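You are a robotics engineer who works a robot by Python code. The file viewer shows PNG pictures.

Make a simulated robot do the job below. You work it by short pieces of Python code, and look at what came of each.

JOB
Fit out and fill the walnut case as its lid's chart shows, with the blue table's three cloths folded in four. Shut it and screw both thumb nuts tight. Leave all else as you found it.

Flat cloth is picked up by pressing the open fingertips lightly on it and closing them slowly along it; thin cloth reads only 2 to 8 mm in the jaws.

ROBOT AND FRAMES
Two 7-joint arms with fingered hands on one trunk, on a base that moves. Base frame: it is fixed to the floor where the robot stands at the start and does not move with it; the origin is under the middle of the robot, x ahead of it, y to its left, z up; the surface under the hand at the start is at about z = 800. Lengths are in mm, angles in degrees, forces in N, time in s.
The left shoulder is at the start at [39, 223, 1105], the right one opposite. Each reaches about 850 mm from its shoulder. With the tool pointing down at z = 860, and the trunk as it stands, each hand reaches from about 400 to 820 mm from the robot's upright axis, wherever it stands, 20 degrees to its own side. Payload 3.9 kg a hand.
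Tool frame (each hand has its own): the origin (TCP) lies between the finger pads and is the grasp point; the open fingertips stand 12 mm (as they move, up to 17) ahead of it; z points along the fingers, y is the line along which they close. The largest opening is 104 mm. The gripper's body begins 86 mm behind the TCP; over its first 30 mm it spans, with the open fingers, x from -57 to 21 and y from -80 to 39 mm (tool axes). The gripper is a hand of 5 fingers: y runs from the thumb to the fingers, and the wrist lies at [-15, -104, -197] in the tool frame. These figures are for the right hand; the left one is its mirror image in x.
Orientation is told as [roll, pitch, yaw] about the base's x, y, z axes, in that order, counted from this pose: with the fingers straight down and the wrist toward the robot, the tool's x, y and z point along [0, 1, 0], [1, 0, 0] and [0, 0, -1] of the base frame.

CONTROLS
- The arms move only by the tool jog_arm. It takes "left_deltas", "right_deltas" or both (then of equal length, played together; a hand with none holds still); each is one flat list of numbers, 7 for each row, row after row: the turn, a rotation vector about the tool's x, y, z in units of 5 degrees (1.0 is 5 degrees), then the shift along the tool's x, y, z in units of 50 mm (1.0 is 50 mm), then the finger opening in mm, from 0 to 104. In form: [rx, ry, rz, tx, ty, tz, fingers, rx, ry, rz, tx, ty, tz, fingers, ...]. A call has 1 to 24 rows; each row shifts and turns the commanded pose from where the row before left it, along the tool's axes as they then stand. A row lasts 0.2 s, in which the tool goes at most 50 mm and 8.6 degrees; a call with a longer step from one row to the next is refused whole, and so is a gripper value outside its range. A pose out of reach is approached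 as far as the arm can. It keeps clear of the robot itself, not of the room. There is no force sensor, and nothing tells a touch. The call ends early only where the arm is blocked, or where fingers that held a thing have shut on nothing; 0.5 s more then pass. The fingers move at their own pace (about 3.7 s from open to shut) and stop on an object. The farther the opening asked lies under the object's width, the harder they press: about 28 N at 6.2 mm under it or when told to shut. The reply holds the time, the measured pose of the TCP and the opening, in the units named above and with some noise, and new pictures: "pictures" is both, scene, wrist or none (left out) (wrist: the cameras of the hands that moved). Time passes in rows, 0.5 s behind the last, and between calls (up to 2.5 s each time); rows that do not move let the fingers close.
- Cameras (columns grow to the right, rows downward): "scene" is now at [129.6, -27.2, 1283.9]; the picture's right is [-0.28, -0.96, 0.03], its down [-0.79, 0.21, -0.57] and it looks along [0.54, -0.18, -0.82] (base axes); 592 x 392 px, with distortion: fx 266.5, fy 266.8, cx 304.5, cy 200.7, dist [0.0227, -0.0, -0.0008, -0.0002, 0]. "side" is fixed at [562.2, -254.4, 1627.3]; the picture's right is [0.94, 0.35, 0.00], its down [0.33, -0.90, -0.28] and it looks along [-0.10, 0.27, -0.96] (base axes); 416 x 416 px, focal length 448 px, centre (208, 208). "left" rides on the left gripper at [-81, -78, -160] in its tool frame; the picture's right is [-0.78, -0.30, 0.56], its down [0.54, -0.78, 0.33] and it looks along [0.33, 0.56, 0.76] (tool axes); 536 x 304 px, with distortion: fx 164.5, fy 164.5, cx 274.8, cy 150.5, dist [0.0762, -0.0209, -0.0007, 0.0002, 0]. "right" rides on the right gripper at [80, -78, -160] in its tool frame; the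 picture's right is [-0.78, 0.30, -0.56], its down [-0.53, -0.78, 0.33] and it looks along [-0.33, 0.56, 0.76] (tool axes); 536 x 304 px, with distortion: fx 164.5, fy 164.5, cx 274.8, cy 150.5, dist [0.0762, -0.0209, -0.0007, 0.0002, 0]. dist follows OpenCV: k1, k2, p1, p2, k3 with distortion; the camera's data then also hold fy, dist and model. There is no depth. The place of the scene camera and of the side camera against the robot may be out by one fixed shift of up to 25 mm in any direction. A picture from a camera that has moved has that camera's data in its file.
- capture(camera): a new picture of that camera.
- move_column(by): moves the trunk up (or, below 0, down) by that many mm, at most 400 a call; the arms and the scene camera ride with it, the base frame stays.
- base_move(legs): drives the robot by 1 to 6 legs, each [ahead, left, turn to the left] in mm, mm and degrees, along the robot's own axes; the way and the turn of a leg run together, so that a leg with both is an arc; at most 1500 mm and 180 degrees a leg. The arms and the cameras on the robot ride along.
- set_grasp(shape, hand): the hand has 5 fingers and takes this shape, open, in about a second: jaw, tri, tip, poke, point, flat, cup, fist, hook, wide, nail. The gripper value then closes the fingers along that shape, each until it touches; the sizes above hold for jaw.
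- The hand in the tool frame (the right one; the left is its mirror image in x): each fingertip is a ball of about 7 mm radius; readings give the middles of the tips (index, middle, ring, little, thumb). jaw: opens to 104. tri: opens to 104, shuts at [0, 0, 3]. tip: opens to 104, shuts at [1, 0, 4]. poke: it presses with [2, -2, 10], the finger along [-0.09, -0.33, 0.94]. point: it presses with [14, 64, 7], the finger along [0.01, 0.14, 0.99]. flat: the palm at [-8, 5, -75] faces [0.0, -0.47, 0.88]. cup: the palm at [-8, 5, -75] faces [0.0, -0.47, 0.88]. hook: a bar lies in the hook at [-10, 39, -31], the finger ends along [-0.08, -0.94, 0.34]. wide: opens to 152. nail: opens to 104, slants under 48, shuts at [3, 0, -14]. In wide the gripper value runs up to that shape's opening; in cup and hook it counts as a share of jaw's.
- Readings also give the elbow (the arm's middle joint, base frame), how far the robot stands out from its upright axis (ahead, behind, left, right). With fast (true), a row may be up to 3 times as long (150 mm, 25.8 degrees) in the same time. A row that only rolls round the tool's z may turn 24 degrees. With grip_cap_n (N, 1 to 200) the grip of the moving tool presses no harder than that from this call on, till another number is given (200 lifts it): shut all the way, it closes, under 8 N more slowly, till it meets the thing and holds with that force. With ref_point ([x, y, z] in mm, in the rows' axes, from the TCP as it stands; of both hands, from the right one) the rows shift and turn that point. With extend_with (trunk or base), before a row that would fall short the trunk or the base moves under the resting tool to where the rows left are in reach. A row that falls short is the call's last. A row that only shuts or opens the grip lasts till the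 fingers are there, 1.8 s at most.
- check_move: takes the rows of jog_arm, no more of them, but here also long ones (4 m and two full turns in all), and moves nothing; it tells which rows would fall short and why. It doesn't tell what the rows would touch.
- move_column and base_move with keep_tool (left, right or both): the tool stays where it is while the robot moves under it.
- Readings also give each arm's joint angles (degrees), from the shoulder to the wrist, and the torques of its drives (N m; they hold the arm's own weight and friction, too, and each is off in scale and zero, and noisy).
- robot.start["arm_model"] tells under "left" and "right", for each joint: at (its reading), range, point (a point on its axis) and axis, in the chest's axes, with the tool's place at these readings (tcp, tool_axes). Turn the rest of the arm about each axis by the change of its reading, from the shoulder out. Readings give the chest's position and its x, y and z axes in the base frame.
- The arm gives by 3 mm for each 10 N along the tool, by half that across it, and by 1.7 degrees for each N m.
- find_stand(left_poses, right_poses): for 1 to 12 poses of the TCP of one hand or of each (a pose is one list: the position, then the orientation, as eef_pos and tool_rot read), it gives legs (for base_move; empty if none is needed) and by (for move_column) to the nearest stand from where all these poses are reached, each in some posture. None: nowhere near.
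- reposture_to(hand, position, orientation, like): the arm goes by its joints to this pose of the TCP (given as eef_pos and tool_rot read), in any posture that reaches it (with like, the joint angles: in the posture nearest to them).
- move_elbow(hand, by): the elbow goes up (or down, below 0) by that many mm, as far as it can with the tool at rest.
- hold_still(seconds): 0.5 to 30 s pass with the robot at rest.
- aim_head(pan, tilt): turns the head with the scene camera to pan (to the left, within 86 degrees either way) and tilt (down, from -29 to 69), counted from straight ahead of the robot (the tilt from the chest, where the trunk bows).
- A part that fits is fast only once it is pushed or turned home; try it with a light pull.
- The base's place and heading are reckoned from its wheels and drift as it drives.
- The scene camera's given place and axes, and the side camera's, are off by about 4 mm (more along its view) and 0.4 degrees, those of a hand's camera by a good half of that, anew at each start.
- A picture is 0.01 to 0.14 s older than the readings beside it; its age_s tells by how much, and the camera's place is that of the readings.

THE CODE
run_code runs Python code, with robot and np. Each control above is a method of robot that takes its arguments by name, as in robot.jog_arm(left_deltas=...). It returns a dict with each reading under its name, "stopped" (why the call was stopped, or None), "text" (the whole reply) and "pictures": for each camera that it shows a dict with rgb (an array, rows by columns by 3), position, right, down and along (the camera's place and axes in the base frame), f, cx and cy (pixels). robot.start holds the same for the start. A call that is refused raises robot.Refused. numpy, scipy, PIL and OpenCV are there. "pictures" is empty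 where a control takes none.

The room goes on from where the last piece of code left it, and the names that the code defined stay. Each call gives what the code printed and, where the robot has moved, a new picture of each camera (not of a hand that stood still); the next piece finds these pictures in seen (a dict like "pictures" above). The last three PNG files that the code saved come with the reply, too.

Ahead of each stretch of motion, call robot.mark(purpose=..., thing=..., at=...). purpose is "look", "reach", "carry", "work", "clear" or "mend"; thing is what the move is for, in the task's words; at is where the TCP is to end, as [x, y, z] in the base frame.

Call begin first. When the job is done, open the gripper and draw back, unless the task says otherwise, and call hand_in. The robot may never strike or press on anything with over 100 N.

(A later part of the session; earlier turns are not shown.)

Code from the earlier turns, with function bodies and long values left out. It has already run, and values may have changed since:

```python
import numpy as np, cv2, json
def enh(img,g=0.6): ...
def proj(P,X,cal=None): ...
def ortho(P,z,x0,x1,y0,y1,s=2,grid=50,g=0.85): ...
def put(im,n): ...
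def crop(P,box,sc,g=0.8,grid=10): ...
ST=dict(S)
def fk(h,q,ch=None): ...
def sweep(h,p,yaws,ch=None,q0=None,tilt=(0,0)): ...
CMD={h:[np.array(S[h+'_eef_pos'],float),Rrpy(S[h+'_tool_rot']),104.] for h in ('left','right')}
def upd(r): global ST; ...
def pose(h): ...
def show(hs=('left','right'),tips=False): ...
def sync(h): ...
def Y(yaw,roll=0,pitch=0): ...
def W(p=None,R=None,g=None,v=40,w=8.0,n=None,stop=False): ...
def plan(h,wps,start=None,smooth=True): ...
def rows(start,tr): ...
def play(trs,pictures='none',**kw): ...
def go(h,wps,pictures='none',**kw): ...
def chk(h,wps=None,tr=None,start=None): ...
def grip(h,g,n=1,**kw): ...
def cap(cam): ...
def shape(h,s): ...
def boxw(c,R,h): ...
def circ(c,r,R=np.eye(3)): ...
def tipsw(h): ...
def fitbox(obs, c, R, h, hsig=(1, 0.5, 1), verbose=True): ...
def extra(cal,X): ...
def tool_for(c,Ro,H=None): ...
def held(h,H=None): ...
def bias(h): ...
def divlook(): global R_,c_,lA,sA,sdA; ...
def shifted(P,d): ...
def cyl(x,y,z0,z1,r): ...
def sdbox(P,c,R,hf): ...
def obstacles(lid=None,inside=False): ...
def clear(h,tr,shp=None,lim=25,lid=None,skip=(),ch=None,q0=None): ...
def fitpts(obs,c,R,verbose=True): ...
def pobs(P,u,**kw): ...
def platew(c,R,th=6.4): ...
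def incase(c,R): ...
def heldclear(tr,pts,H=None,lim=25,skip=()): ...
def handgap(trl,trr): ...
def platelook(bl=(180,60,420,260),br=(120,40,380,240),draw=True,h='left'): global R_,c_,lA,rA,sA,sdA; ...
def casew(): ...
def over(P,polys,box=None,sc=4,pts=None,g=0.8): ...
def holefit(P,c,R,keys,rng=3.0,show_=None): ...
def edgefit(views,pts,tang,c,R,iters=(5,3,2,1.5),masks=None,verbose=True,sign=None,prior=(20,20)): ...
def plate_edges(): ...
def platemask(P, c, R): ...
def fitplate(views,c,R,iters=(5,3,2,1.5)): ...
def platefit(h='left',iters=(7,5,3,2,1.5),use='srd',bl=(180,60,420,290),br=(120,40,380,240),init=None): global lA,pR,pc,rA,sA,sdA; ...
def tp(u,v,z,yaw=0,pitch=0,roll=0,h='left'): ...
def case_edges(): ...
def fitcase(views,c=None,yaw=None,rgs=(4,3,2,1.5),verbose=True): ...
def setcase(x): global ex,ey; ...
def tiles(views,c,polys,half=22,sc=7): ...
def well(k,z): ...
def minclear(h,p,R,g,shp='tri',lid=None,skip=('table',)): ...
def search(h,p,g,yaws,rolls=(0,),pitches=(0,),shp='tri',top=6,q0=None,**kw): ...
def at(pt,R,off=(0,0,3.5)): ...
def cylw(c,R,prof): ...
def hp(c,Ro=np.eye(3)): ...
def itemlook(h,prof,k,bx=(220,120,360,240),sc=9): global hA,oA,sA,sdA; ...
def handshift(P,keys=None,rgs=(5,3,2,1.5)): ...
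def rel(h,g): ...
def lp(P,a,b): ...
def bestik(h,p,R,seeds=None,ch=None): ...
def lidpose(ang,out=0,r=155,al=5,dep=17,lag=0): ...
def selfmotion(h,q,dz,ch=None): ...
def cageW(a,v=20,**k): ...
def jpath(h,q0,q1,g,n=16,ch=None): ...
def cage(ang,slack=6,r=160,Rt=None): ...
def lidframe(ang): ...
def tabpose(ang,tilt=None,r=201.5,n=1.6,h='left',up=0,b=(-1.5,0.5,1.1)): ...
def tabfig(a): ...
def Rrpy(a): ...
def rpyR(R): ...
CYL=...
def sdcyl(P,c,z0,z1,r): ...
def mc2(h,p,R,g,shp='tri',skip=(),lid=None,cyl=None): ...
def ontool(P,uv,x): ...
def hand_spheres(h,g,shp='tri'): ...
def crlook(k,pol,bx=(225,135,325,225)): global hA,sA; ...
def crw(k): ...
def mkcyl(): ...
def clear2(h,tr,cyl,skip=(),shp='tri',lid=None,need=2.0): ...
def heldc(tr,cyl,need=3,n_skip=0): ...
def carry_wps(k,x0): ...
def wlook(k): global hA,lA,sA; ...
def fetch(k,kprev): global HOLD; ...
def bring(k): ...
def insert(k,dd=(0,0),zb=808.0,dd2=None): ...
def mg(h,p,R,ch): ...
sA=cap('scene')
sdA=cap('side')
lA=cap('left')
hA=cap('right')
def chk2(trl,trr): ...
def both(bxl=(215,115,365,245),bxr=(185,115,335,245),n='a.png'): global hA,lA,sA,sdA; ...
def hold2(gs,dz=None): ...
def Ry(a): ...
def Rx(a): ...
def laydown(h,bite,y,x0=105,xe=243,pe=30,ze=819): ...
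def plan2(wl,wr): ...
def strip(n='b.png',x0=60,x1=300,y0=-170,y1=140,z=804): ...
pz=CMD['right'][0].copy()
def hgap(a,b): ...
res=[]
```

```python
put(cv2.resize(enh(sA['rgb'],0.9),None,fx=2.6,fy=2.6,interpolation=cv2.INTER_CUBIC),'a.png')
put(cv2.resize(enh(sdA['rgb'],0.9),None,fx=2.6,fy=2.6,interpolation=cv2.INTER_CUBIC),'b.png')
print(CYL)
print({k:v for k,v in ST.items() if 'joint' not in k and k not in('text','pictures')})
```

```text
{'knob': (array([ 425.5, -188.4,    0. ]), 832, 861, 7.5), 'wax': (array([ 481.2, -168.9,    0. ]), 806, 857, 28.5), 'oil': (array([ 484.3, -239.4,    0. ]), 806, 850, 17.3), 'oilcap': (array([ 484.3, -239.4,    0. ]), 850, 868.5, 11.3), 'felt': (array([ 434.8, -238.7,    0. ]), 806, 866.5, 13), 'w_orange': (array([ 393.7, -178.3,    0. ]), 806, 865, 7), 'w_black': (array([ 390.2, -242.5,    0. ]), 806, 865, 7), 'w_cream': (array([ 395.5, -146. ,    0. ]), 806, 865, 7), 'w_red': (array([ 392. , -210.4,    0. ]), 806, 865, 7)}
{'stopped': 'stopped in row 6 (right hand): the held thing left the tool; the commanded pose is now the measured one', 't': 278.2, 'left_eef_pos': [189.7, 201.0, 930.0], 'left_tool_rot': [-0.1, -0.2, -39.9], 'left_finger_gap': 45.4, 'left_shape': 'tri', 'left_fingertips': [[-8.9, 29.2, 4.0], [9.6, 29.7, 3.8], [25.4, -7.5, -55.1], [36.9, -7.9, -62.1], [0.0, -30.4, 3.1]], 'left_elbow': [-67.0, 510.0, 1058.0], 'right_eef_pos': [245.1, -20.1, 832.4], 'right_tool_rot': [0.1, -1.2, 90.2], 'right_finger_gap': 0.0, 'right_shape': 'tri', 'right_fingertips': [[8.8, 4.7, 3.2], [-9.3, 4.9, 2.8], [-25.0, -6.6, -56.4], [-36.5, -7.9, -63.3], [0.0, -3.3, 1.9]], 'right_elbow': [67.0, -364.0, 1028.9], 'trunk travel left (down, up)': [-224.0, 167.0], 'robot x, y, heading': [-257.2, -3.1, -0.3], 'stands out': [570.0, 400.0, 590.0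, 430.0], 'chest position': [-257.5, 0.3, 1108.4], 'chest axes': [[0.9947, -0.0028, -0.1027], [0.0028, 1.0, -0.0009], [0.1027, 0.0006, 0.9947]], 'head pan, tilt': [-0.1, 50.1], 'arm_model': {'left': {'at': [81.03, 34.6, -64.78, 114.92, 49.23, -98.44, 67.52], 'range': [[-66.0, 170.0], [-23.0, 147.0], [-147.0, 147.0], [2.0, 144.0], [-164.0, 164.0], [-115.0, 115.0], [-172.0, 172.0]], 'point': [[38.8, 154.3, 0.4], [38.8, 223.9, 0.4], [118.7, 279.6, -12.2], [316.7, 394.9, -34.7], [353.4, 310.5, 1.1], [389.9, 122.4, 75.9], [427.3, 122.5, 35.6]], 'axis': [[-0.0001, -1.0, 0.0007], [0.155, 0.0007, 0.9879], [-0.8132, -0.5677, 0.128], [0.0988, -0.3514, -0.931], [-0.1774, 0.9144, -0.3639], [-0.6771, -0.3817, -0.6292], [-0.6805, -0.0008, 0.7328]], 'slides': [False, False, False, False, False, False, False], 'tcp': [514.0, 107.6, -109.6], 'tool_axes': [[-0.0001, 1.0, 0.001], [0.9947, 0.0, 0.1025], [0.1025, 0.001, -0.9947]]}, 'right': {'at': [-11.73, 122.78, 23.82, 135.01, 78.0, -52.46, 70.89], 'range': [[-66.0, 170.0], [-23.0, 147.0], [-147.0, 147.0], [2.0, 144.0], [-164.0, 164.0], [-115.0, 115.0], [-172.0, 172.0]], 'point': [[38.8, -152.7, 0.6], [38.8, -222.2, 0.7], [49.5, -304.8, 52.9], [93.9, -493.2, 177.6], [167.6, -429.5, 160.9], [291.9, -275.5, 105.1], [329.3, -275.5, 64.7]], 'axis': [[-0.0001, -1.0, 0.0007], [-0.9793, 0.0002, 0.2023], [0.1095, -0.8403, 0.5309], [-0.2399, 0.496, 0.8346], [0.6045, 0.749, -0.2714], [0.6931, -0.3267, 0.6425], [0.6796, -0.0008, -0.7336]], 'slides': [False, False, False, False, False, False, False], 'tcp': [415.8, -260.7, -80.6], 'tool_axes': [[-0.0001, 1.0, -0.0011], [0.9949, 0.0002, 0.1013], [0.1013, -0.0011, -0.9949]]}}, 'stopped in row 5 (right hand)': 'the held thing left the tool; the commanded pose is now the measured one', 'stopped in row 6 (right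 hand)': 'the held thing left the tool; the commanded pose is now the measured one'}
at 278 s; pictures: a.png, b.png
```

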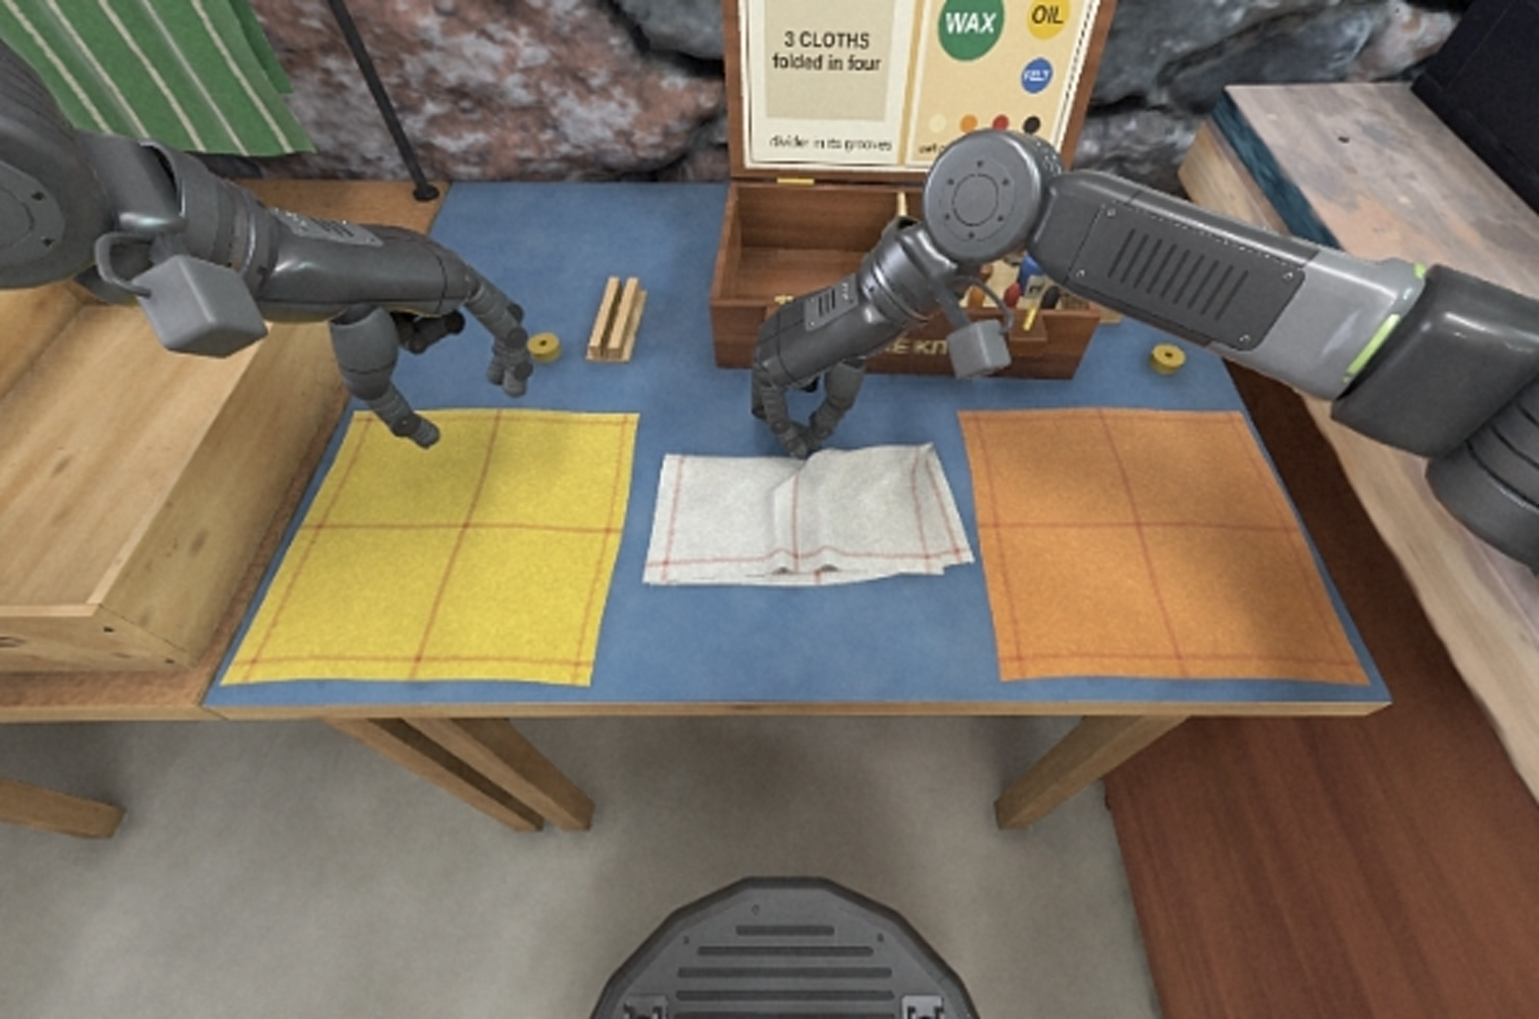

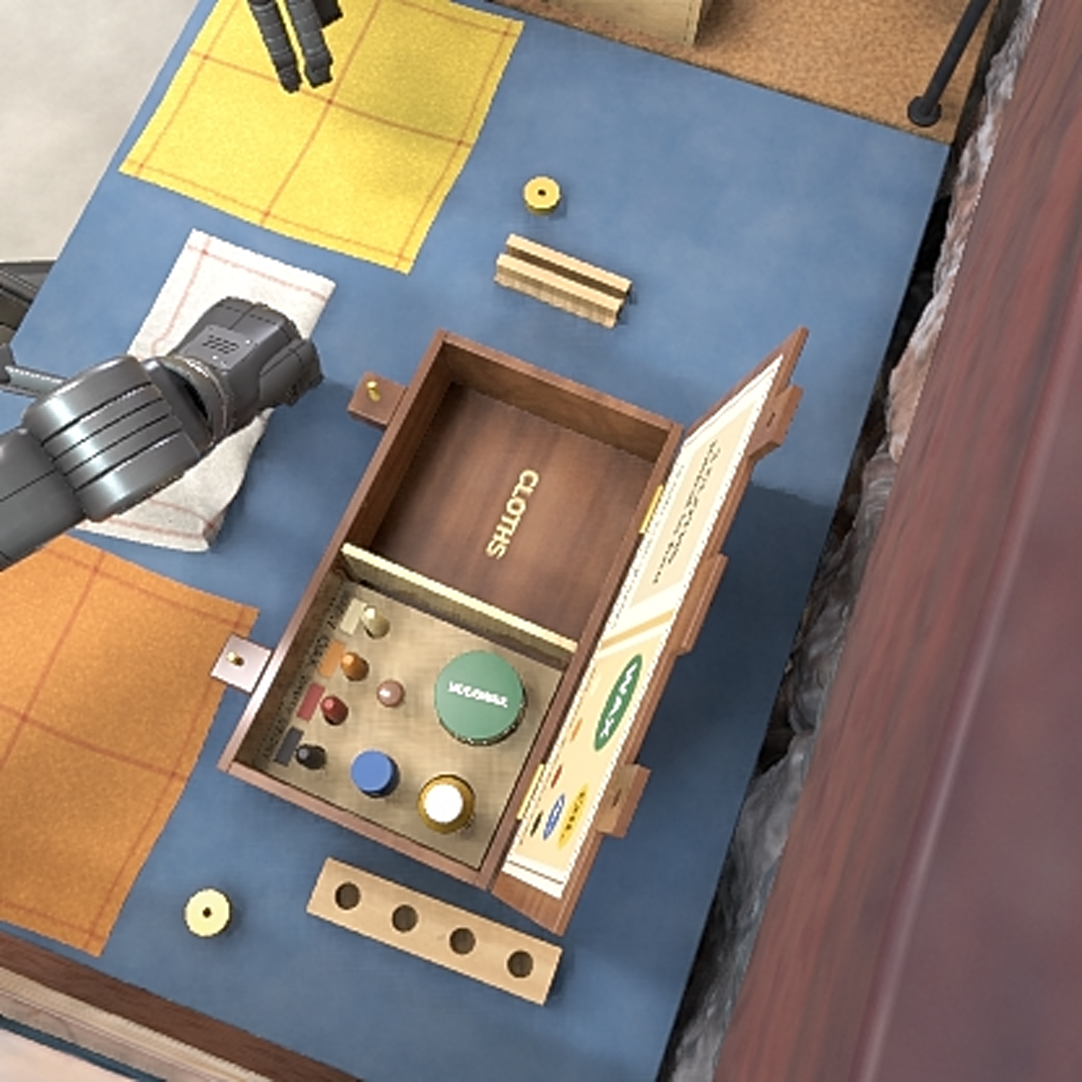

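```python
def scoop(h,pth,yaw,g0,z,drag=0,p0=-4,p1=-7,gend=14,step=4,dz=0):
    """thumb starts at pth(x,y); fingers travel only `drag` mm, the thumb does the rest"""
    d=np.array([np.cos(np.radians(yaw)),np.sin(np.radians(yaw)),0]); f0=np.array([pth[0],pth[1],z],float)+d*(g0+14)
    def ps(g):
        s=(g0-g)/g0; k=min(1,(g0-g)/(g0-gend))
        return (f0-d*drag*s-d*(g/2+7)+[0,0,dz*k],Y(yaw,0,p0+(p1-p0)*k),float(g))
    n=int(np.ceil((g0-gend)/step)); gs=np.linspace(g0,gend,n+1)
    return ps(g0),[ps(g) for g in gs[1:]],ps
h='right'
s0,cl,ps=scoop(h,(188,-138),93,44,811.0,drag=12)
print(s0[0],cl[-1][0],ps(0)[0])
w=[W((225,-55,838),Y(91,0,-2),22,v=14),W(s0[0]+[0,0,16],s0[1],44,v=16),W(s0[0]+[0,0,5],s0[1],44,v=6,stop=True)]
tr=plan(h,w); print(len(tr)); print(chk(h,tr=tr+[s0]+cl)[:300]); clear(h,tr+[s0]+cl,skip=('table',))
robot.mark(purpose='reach',thing='grey cloth, right end of the strip',at=[float(x) for x in s0[0]])
play({h:tr}); show(h,True); print(tipsw(h))
strip(y0=-190,y1=120)
```

```text
[ 186.5 -109.   811. ] [ 186.1 -102.2  811. ] [186.  -99.1 811. ]
12
every row is in reach
right fingertips at the last pose, as now bent (base frame): [[178.0, -98.0, 807.0], [195.0, -98.0, 808.0], [212.0, -115.0, 866.0], [223.0, -116.0, 872.0], [187.0, -105.0, 808.0]]
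ik err 0.0 margin 44 end q [ 72.  47. -77.  99. 107. -58. -54.] {}
right t 280.9 [186.5, -109.2, 815.7] [-0.2, -4.1, 92.9] gap 42.4 | cmd [ 186.5 -109.   816. ] [ 0. -4. 93.] 44.0 | q [73.5, 46.9, -77.5, 99.7, 105.0, -59.2, -50.8] elbow [1.0, -450.0, 1019.0]
   tips [[8.1, 29.1, 4.1], [-9.3, 29.5, 3.5], [-24.7, -7.1, -55.6], [-36.5, -8.2, -61.2], [-0.4, -30.0, 2.5]] torques [12.45, 2.27, 8.68, 1.9, 0.61, 0.57, -0.01]
[[ 176.9  -80.3  813.7]
 [ 194.3  -79.1  814.4]
 [ 211.5 -119.   870.7]
 [ 223.4 -119.9  876.3]
 [ 188.4 -138.9  811.1]]
at 281 s; pictures: scene, right, side, a.png, b.png
```

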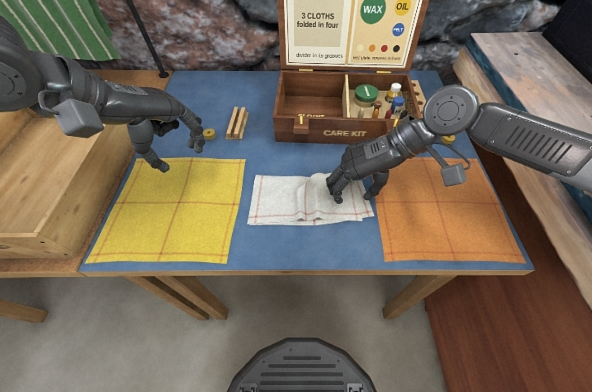

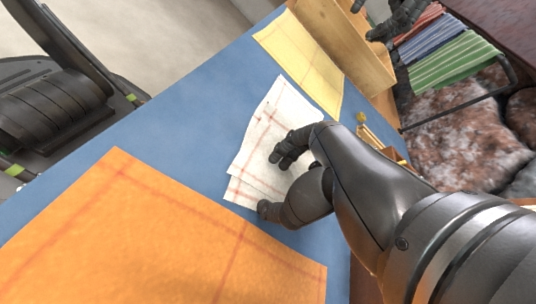

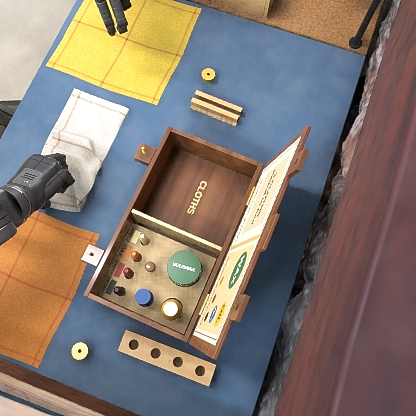

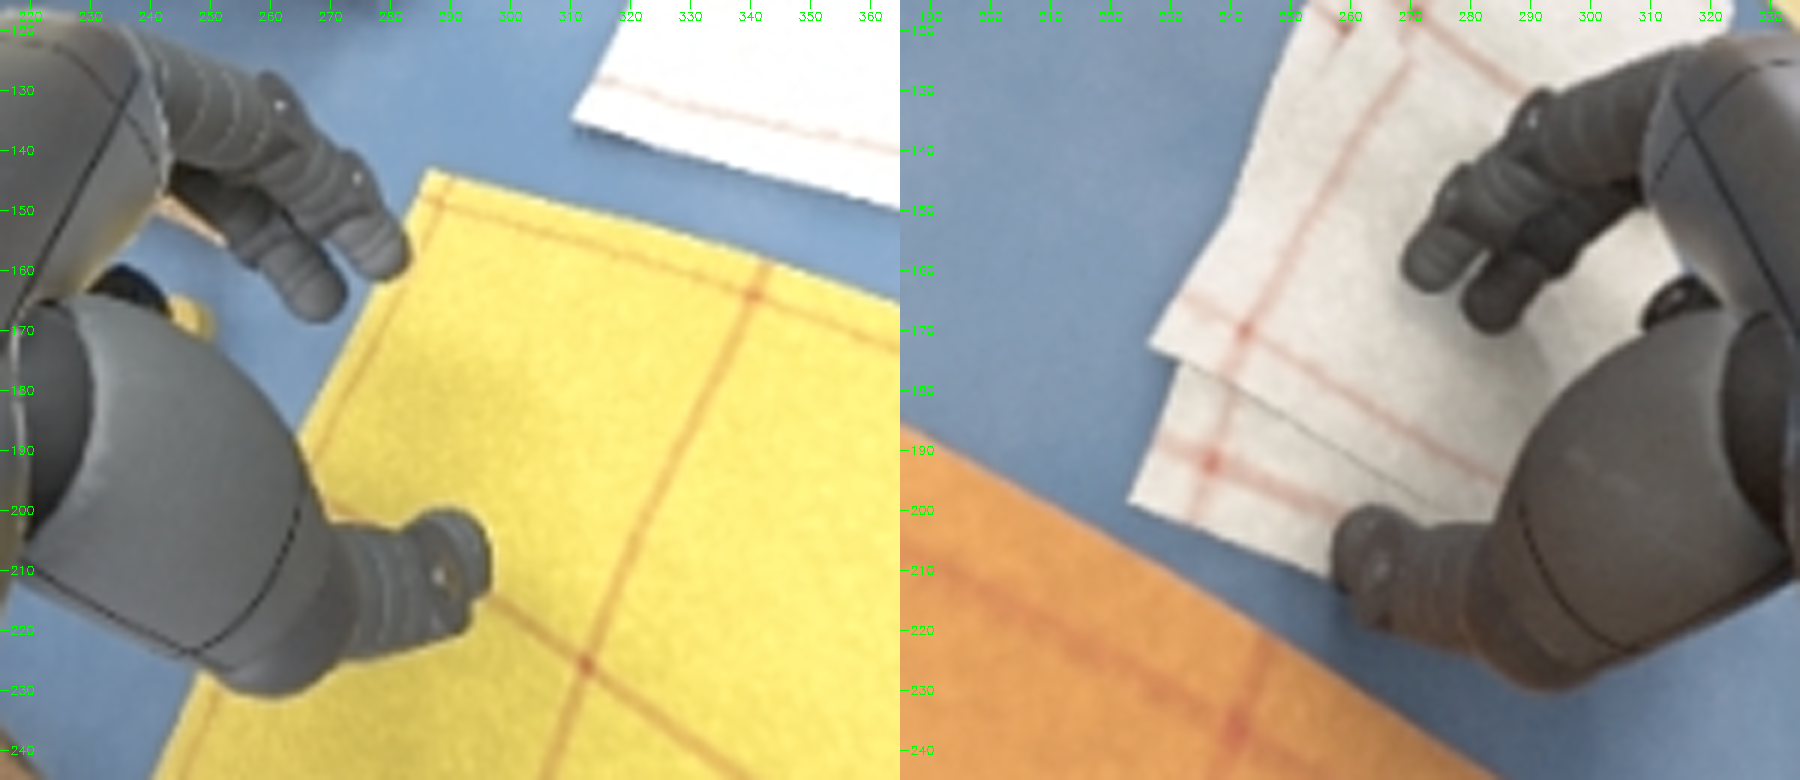

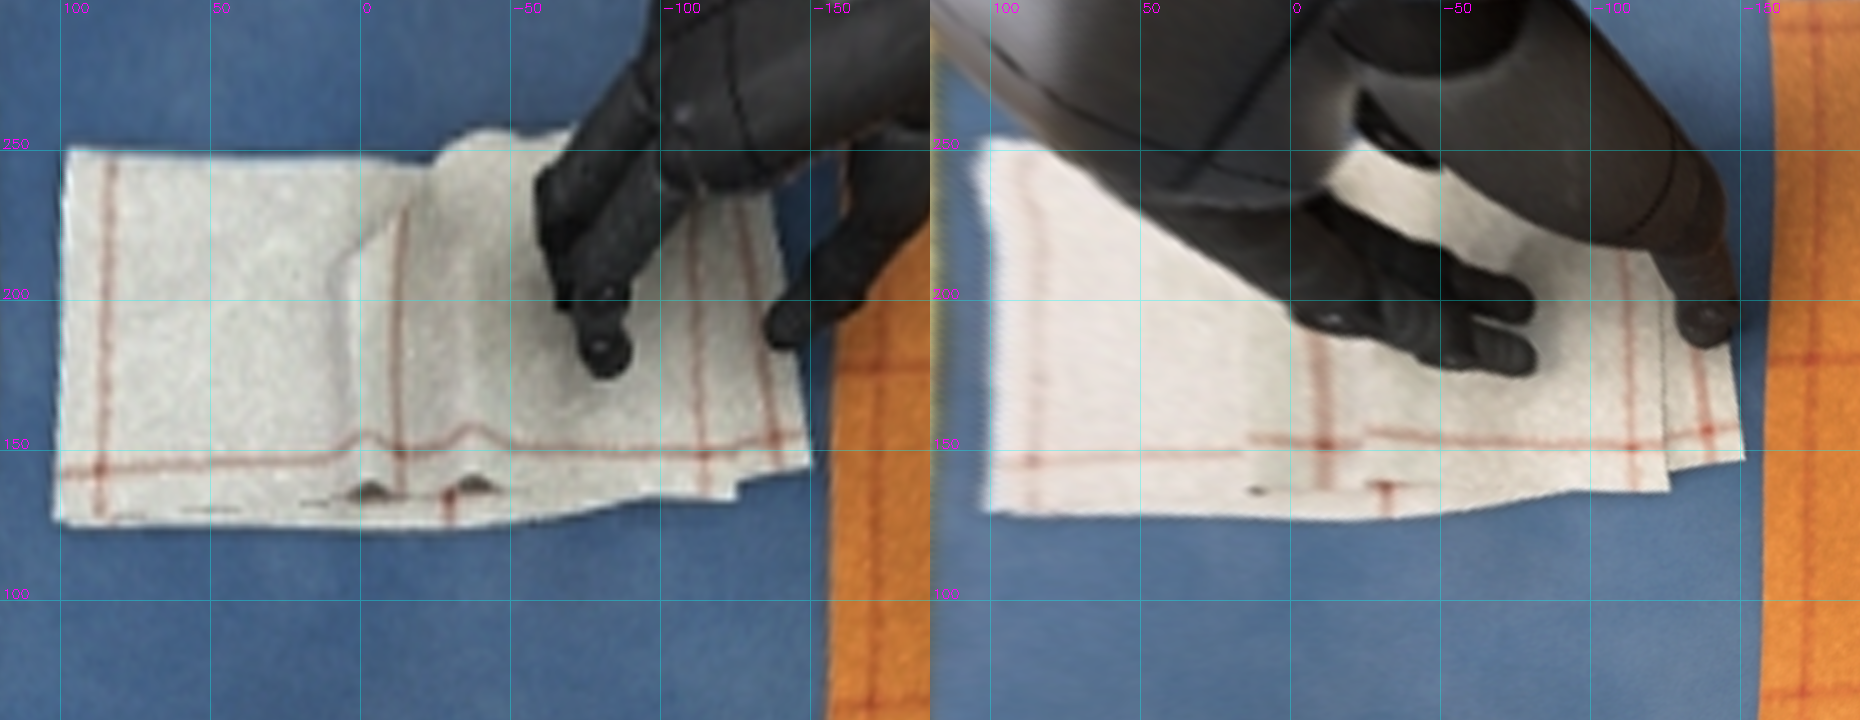

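```python
s0,cl,ps=scoop(h,(188,-136.5),93,44,811.2,drag=12)
robot.mark(purpose='work',thing='grey cloth, gather both layers of its right end',at=[float(x) for x in cl[-1][0]])
tr=[(s0[0]+[0,0,2],s0[1],44.),s0,s0]+cl
play({h:tr},grip_cap_n=10); show(h,True); print(tipsw(h))
def look1(h='right',n='a.png',c=None,half=70,sc=5):
    global lA,hA,sA,sdA
    lA=cap('left'); hA=cap('right'); sA=cap('scene'); sdA=cap('side')
    c=pose(h)[0] if c is None else np.array(c,float); ims=[]
    for P in (sA,hA if h=='right' else lA,lA if h=='right' else hA):
        uv=proj(P,[c])[0]; d=np.linalg.norm(c-np.array(P['position'])); r=half*P['f']/d
        M=np.array([[r/300,0,uv[0]-r-0.5],[0,r/300,uv[1]-r-0.5]])
        ims.append(cv2.warpAffine(enh(P['rgb'],1.15),M,(600,600),flags=cv2.INTER_CUBIC|cv2.WARP_INVERSE_MAP))
    put(np.hstack(ims),n)
look1(half=85)
```

```text
right t 283.6 [186.9, -103.2, 816.3] [-0.3, -6.1, 93.1] gap 30.2 | cmd [ 186.1 -100.7  811.2] [ 0. -7. 93.] 14.0 | q [72.4, 46.4, -76.5, 99.0, 106.2, -58.5, -52.2] elbow [1.0, -448.0, 1015.0]
   tips [[8.2, 13.9, 4.9], [-9.3, 12.9, 2.5], [-24.9, -7.3, -55.9], [-36.9, -7.8, -61.4], [0.2, -35.2, 2.8]] torques [8.25, 0.16, 4.7, 2.12, 0.55, 0.85, -0.21]
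[[ 178.   -89.3  812.9]
 [ 195.5  -89.6  815.2]
 [ 212.2 -115.1  871.2]
 [ 224.2 -115.5  876.7]
 [ 188.6 -137.9  809.8]]
at 284 s; pictures: scene, right, side, a.png
```

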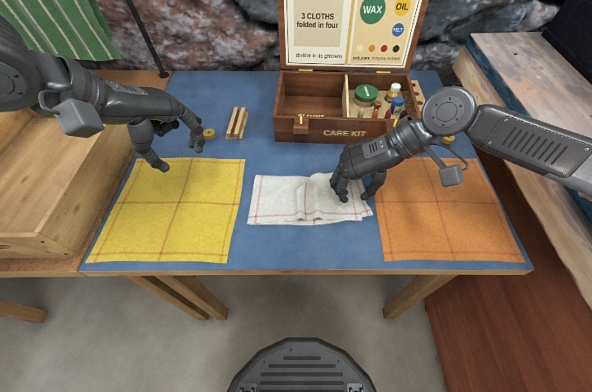

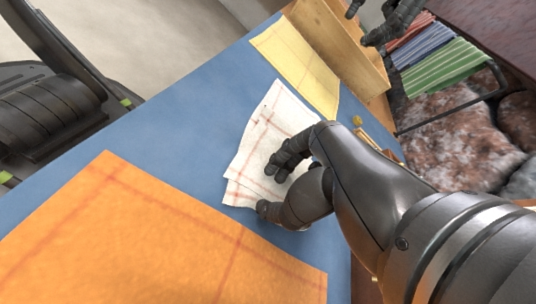

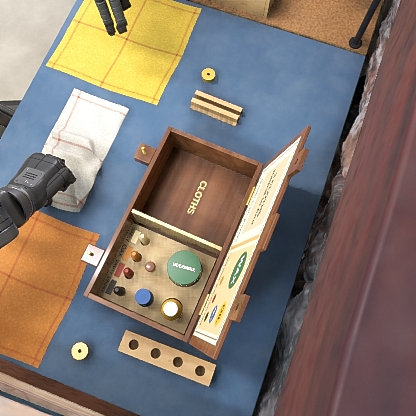

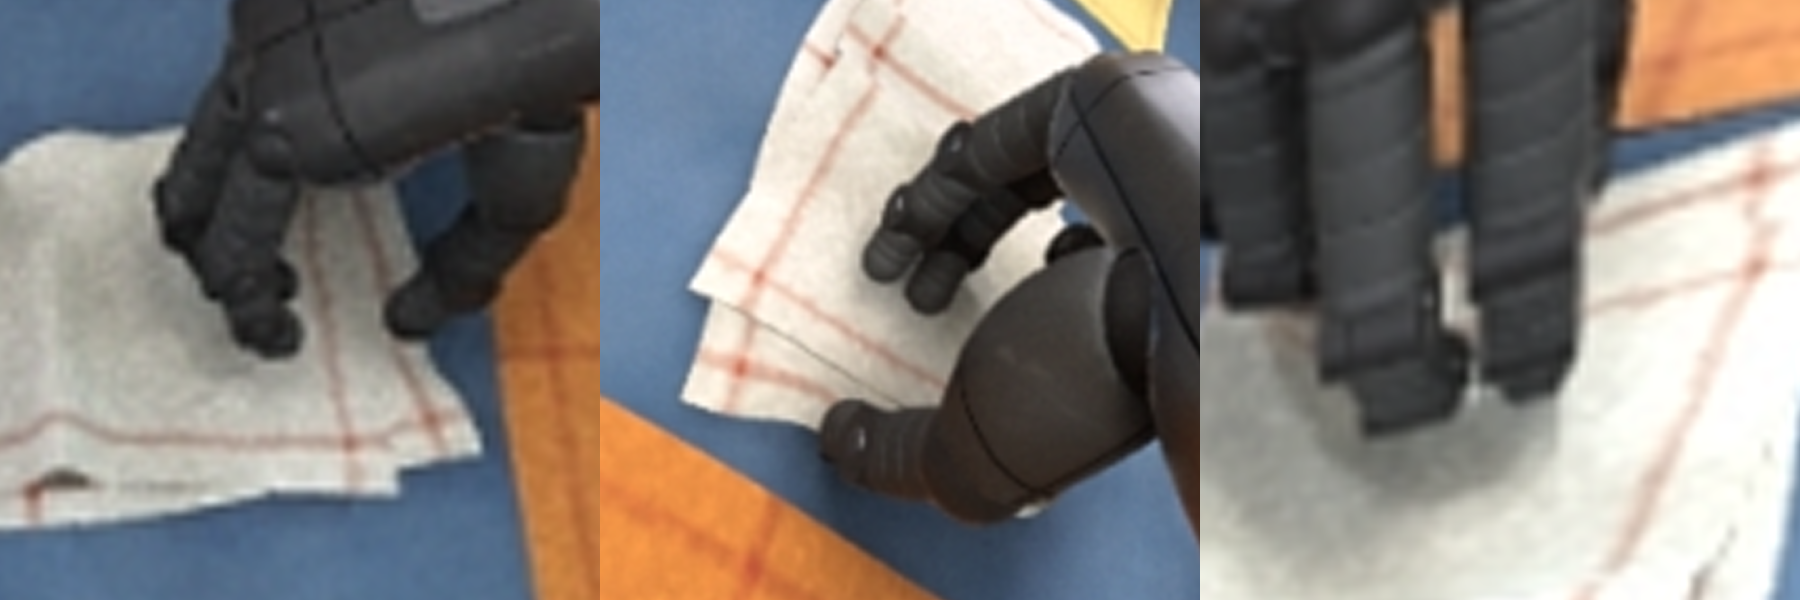

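```python
p=CMD[h][0].copy()
tr=[(p+[0,0,2.1*k],Y(93,0,-7+2.5*k),14.) for k in (0.25,0.5,0.75,1,1,1)]
play({h:tr}); show(h,True); print(tipsw(h)); look1(half=85)
```

```text
right t 286.5 [186.8, -101.5, 813.9] [-0.2, -4.5, 93.0] gap 12.5 | cmd [ 186.1 -100.7  813.3] [ 0.  -4.5 93. ] 14.0 | q [73.0, 45.9, -77.3, 99.4, 104.4, -58.8, -50.3] elbow [4.0, -446.0, 1016.0]
   tips [[8.2, 13.9, 4.9], [-9.1, 13.9, 3.3], [-24.9, -6.5, -54.6], [-36.9, -7.8, -61.4], [-1.4, -11.5, 1.7]] torques [11.32, 1.61, 7.78, 2.05, 0.8, 0.62, -0.09]
[[ 177.9  -87.7  810.1]
 [ 195.2  -86.9  811.7]
 [ 212.  -111.   867.9]
 [ 224.1 -112.2  874.6]
 [ 188.8 -112.7  811.3]]
at 287 s; pictures: scene, right, side, a.png
```

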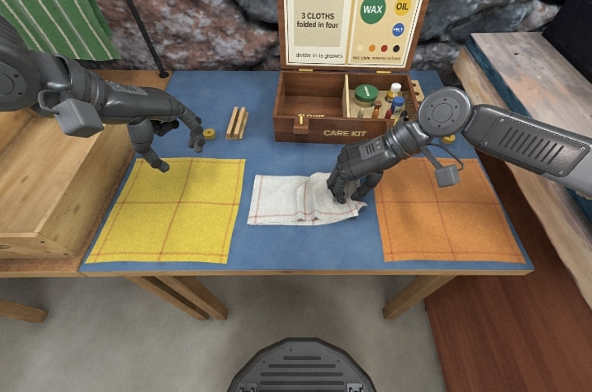

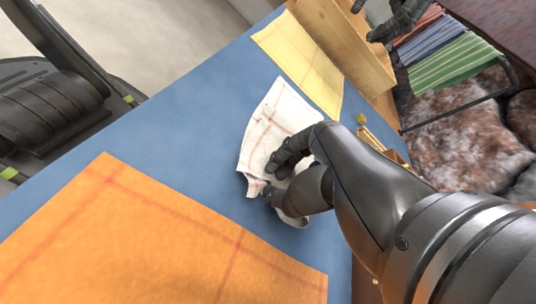

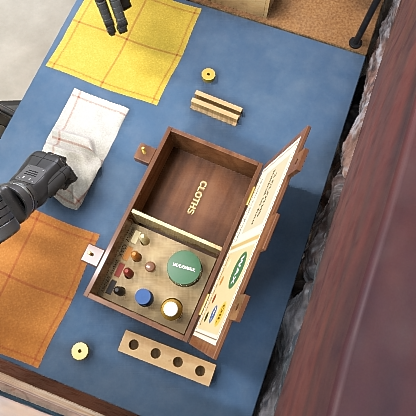

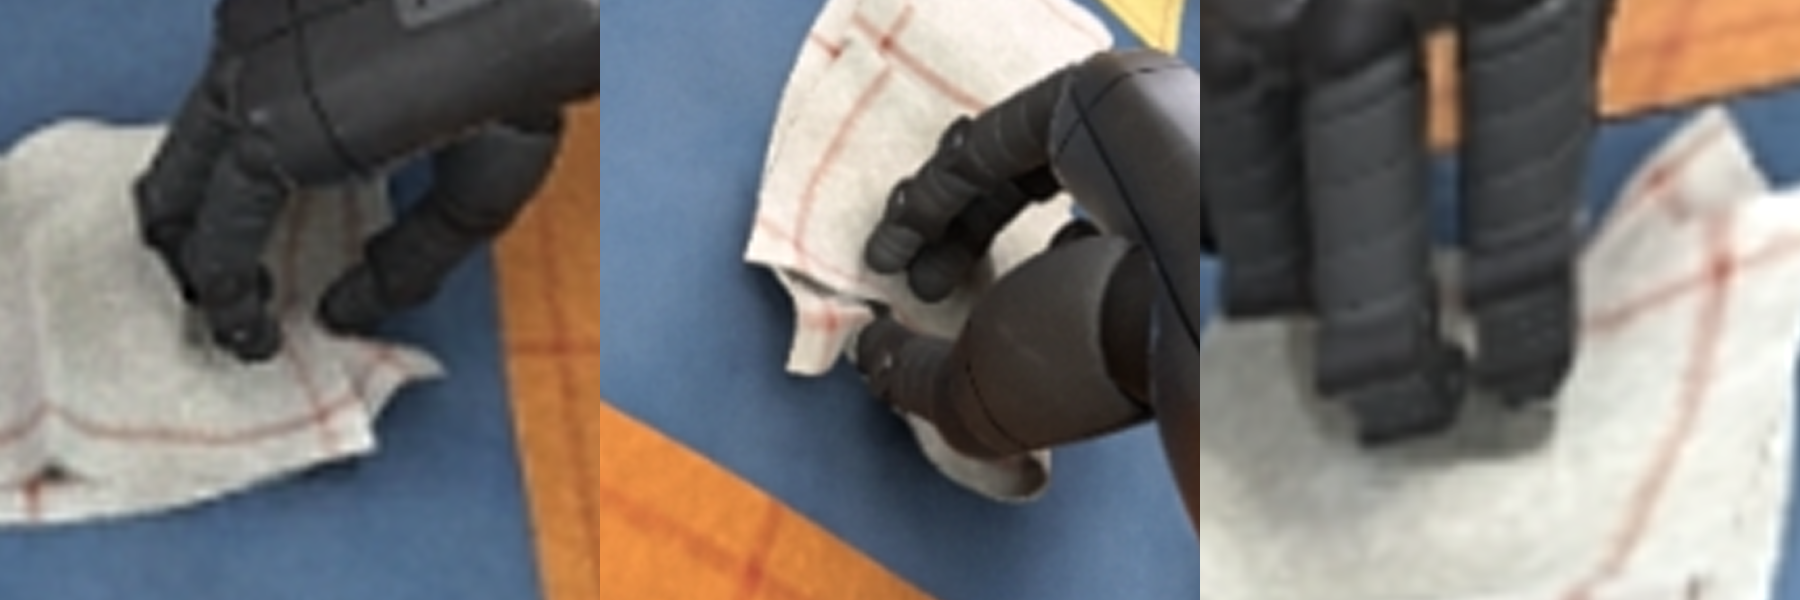

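```python
look1(half=45,c=(180,-105,808))
put(np.hstack([ortho(sA,804,90,290,-170,120,s=3,g=1.3),ortho(hA,804,90,290,-170,120,s=3,g=1.2)]),'b.png')
```

```text
at 287 s; pictures: a.png, b.png
```

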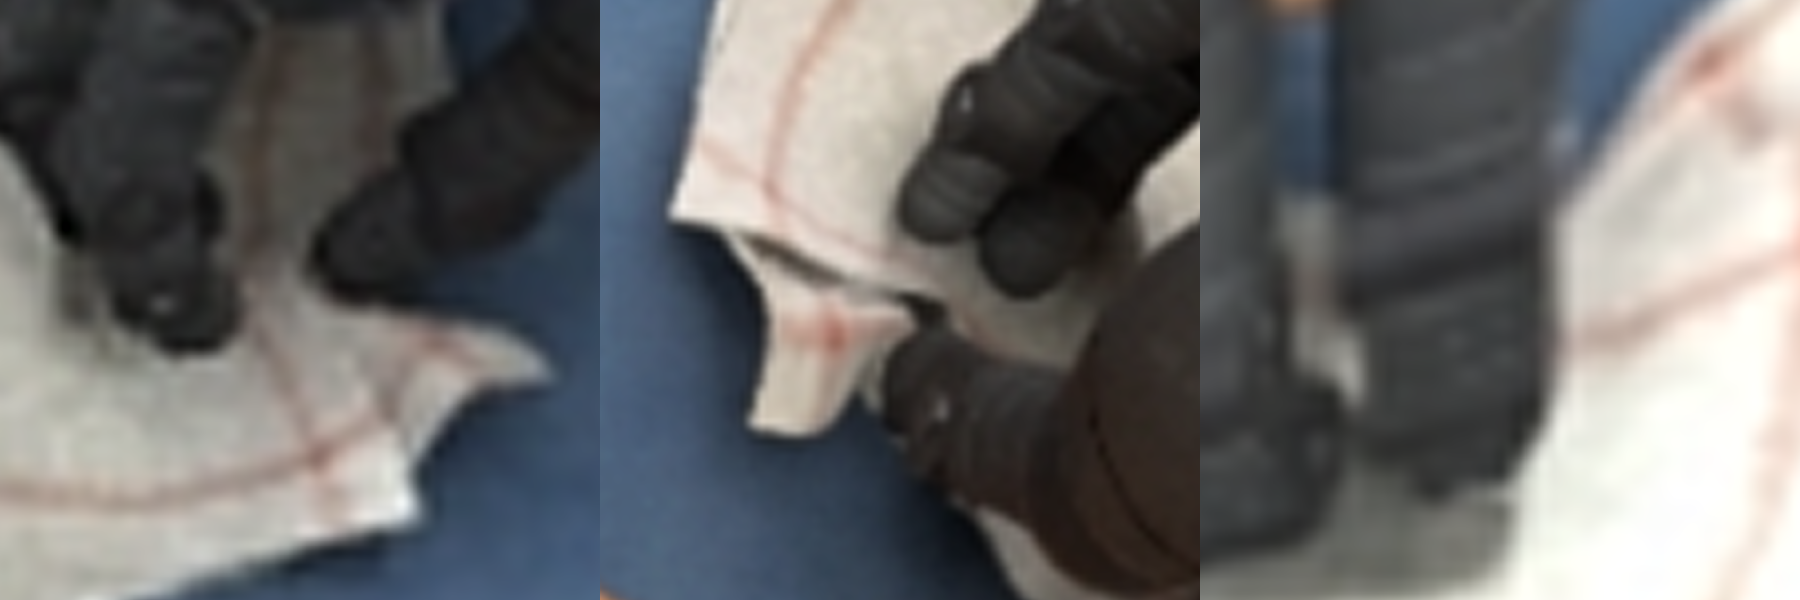

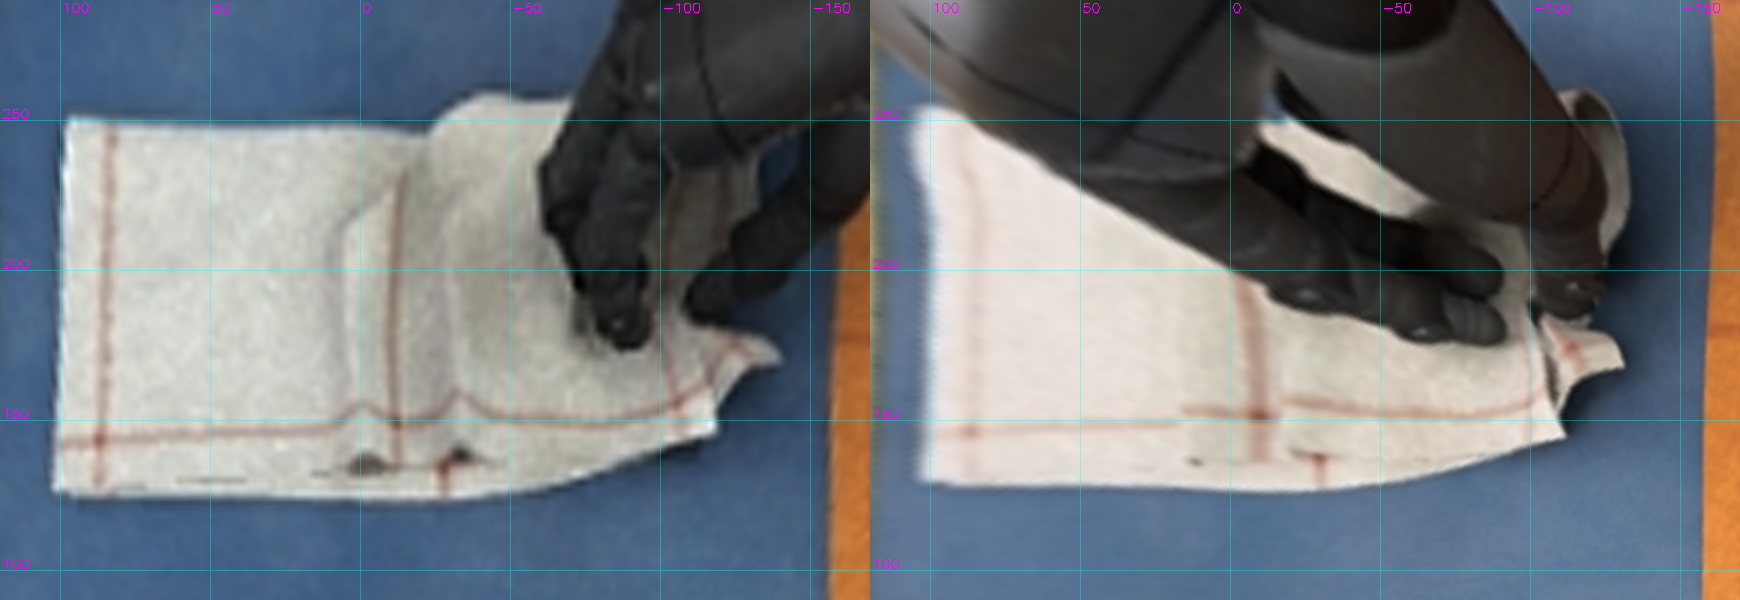

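```python
p=CMD[h][0].copy(); R=CMD[h][1]
tr=[(p+[0,0.5,-0.5],R,10.),(p+[0,1,-0.7],R,6.),(p+[0,1,-0.7],R,2.),(p+[0,1,-0.7],R,0.),(p+[0,1,-0.7],R,0.)]
play({h:tr},grip_cap_n=12); show(h,True)
robot.mark(purpose='work',thing='grey cloth, second fold',at=[186,-88,848])
go(h,[W(p+[0,3,12],v=6),W((186,-88,848),Y(92,0,-2),v=12)]); show(h,True); print(tipsw(h)); look1(half=85)
```

```text
right t 288.4 [186.2, -100.4, 812.5] [-0.2, -4.6, 93.0] gap 7.5 | cmd [186.1 -99.7 812.6] [ 0.  -4.5 93. ] 0.0 | q [72.9, 45.8, -77.4, 99.4, 104.3, -58.6, -50.3] elbow [4.0, -446.0, 1015.0]
   tips [[8.4, 10.2, 3.0], [-8.7, 4.9, 1.4], [-25.2, -4.6, -64.0], [-36.5, -4.8, -69.5], [-0.2, -3.1, 0.1]] torques [12.21, 3.31, 7.87, 2.36, 0.59, 0.41, -0.04]
right t 290.1 [186.0, -88.5, 847.9] [0.0, -2.1, 91.9] gap 4.8 | cmd [186. -88. 848.] [ 0. -2. 92.] 0.0 | q [77.6, 44.2, -77.0, 101.8, 102.3, -61.8, -42.0] elbow [17.0, -439.0, 1032.0]
   tips [[8.9, 8.6, 2.6], [-8.8, 4.4, 0.8], [-24.6, -4.7, -66.0], [-37.2, -5.4, -71.3], [1.3, -2.1, -0.3]] torques [13.1, 1.27, 9.13, 2.09, 0.58, 0.55, 0.02]
[[176.8 -80.1 845.6]
 [194.6 -83.8 847.3]
 [210.8 -94.8 913.7]
 [223.4 -95.3 919. ]
 [184.8 -90.7 848.1]]
at 290 s; pictures: scene, right, side, a.png
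```

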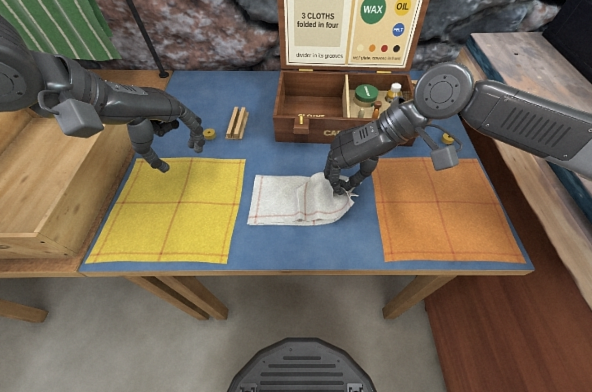

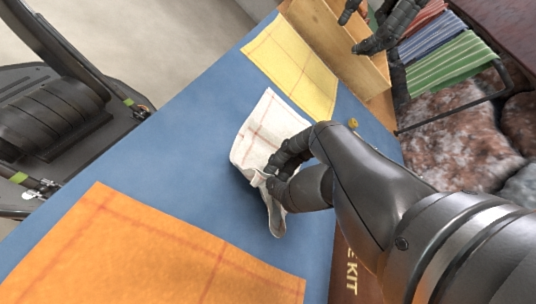

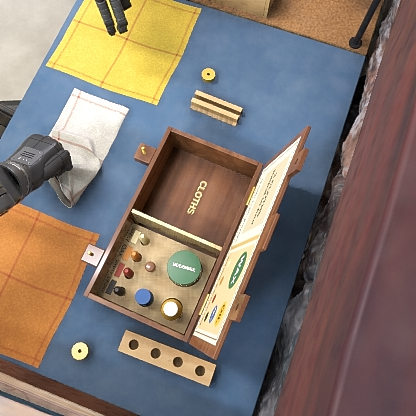

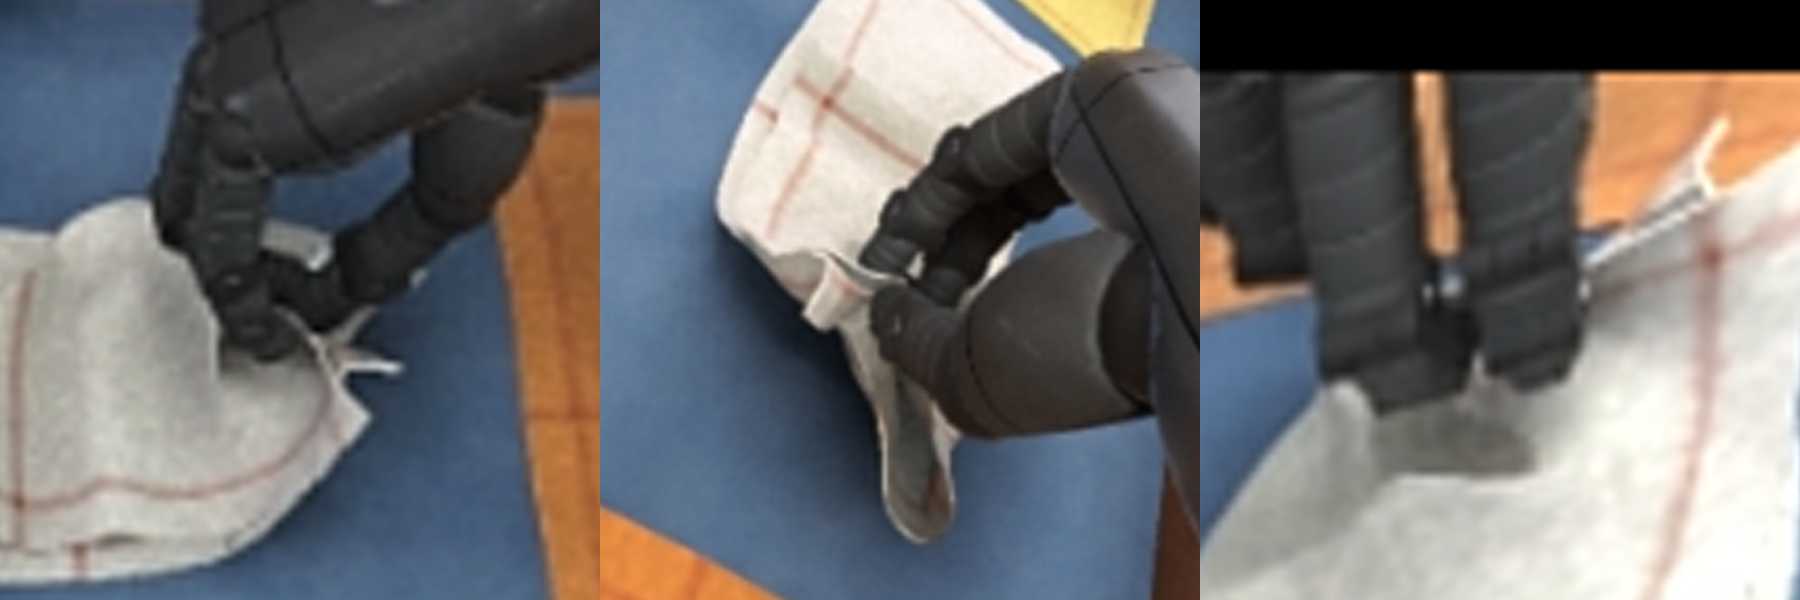

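```python
w=[W((185,-62,884),Y(91,0,0),v=16),W((182,-20,903),Y(90,0,6),v=16),W((179,25,890),Y(90,0,14),v=16),W((177,58,862),Y(90,0,22),v=14)]
tr=plan(h,w); tr2=plan(h,[W((176,90,826),Y(90,0,28),v=12)],start=tr[-1]); print(len(tr))
print(chk(h,tr=tr+tr2)[:200]); clear(h,tr+tr2,skip=('table',)); handgap([CMD['left']],tr+tr2)
g=min(hgap(CMD['left'],t)[0] for t in tr)
print(g)
if g>20:
    robot.mark(purpose='work',thing='grey cloth, second fold',at=[177,58,862])
    play({h:tr}); show(h,True); look1(half=110,c=(185,30,830))
    put(np.hstack([ortho(sA,804,90,290,-120,150,s=3,g=1.3),ortho(hA,804,90,290,-120,150,s=3,g=1.2)]),'b.png')
```

```text
14
every row is in reach
right fingertips at the last pose, as now bent (base frame): [[167.0, 96.0, 819.0], [185.0, 93.0, 823.0], [201.0, 116.0, 886.0], [213.0, 118.0, 891.0], [175.0, 88.0, 827.0]]
ik err 0.0 margin 22 end q [ 90.  -1. -92.  77.  86. -78. -13.] {}
hands (13, 'finger', 'palm', 19)
37
right t 293.3 [177.6, 58.2, 861.7] [0.0, 22.1, 90.0] gap 4.2 | cmd [177.  58. 862.] [ 0. 22. 90.] 0.0 | q [92.7, 9.2, -89.6, 86.8, 90.2, -75.0, -13.0] elbow [106.0, -257.0, 1088.0]
   tips [[8.6, 9.7, 4.2], [-9.7, 3.7, 2.0], [-24.6, -4.7, -66.0], [-37.2, -5.4, -71.3], [0.2, -1.2, 0.2]] torques [14.53, -0.2, 8.85, 0.92, 0.2, 0.44, 0.02]
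at 294 s; pictures: scene, right, side, a.png, b.png
```

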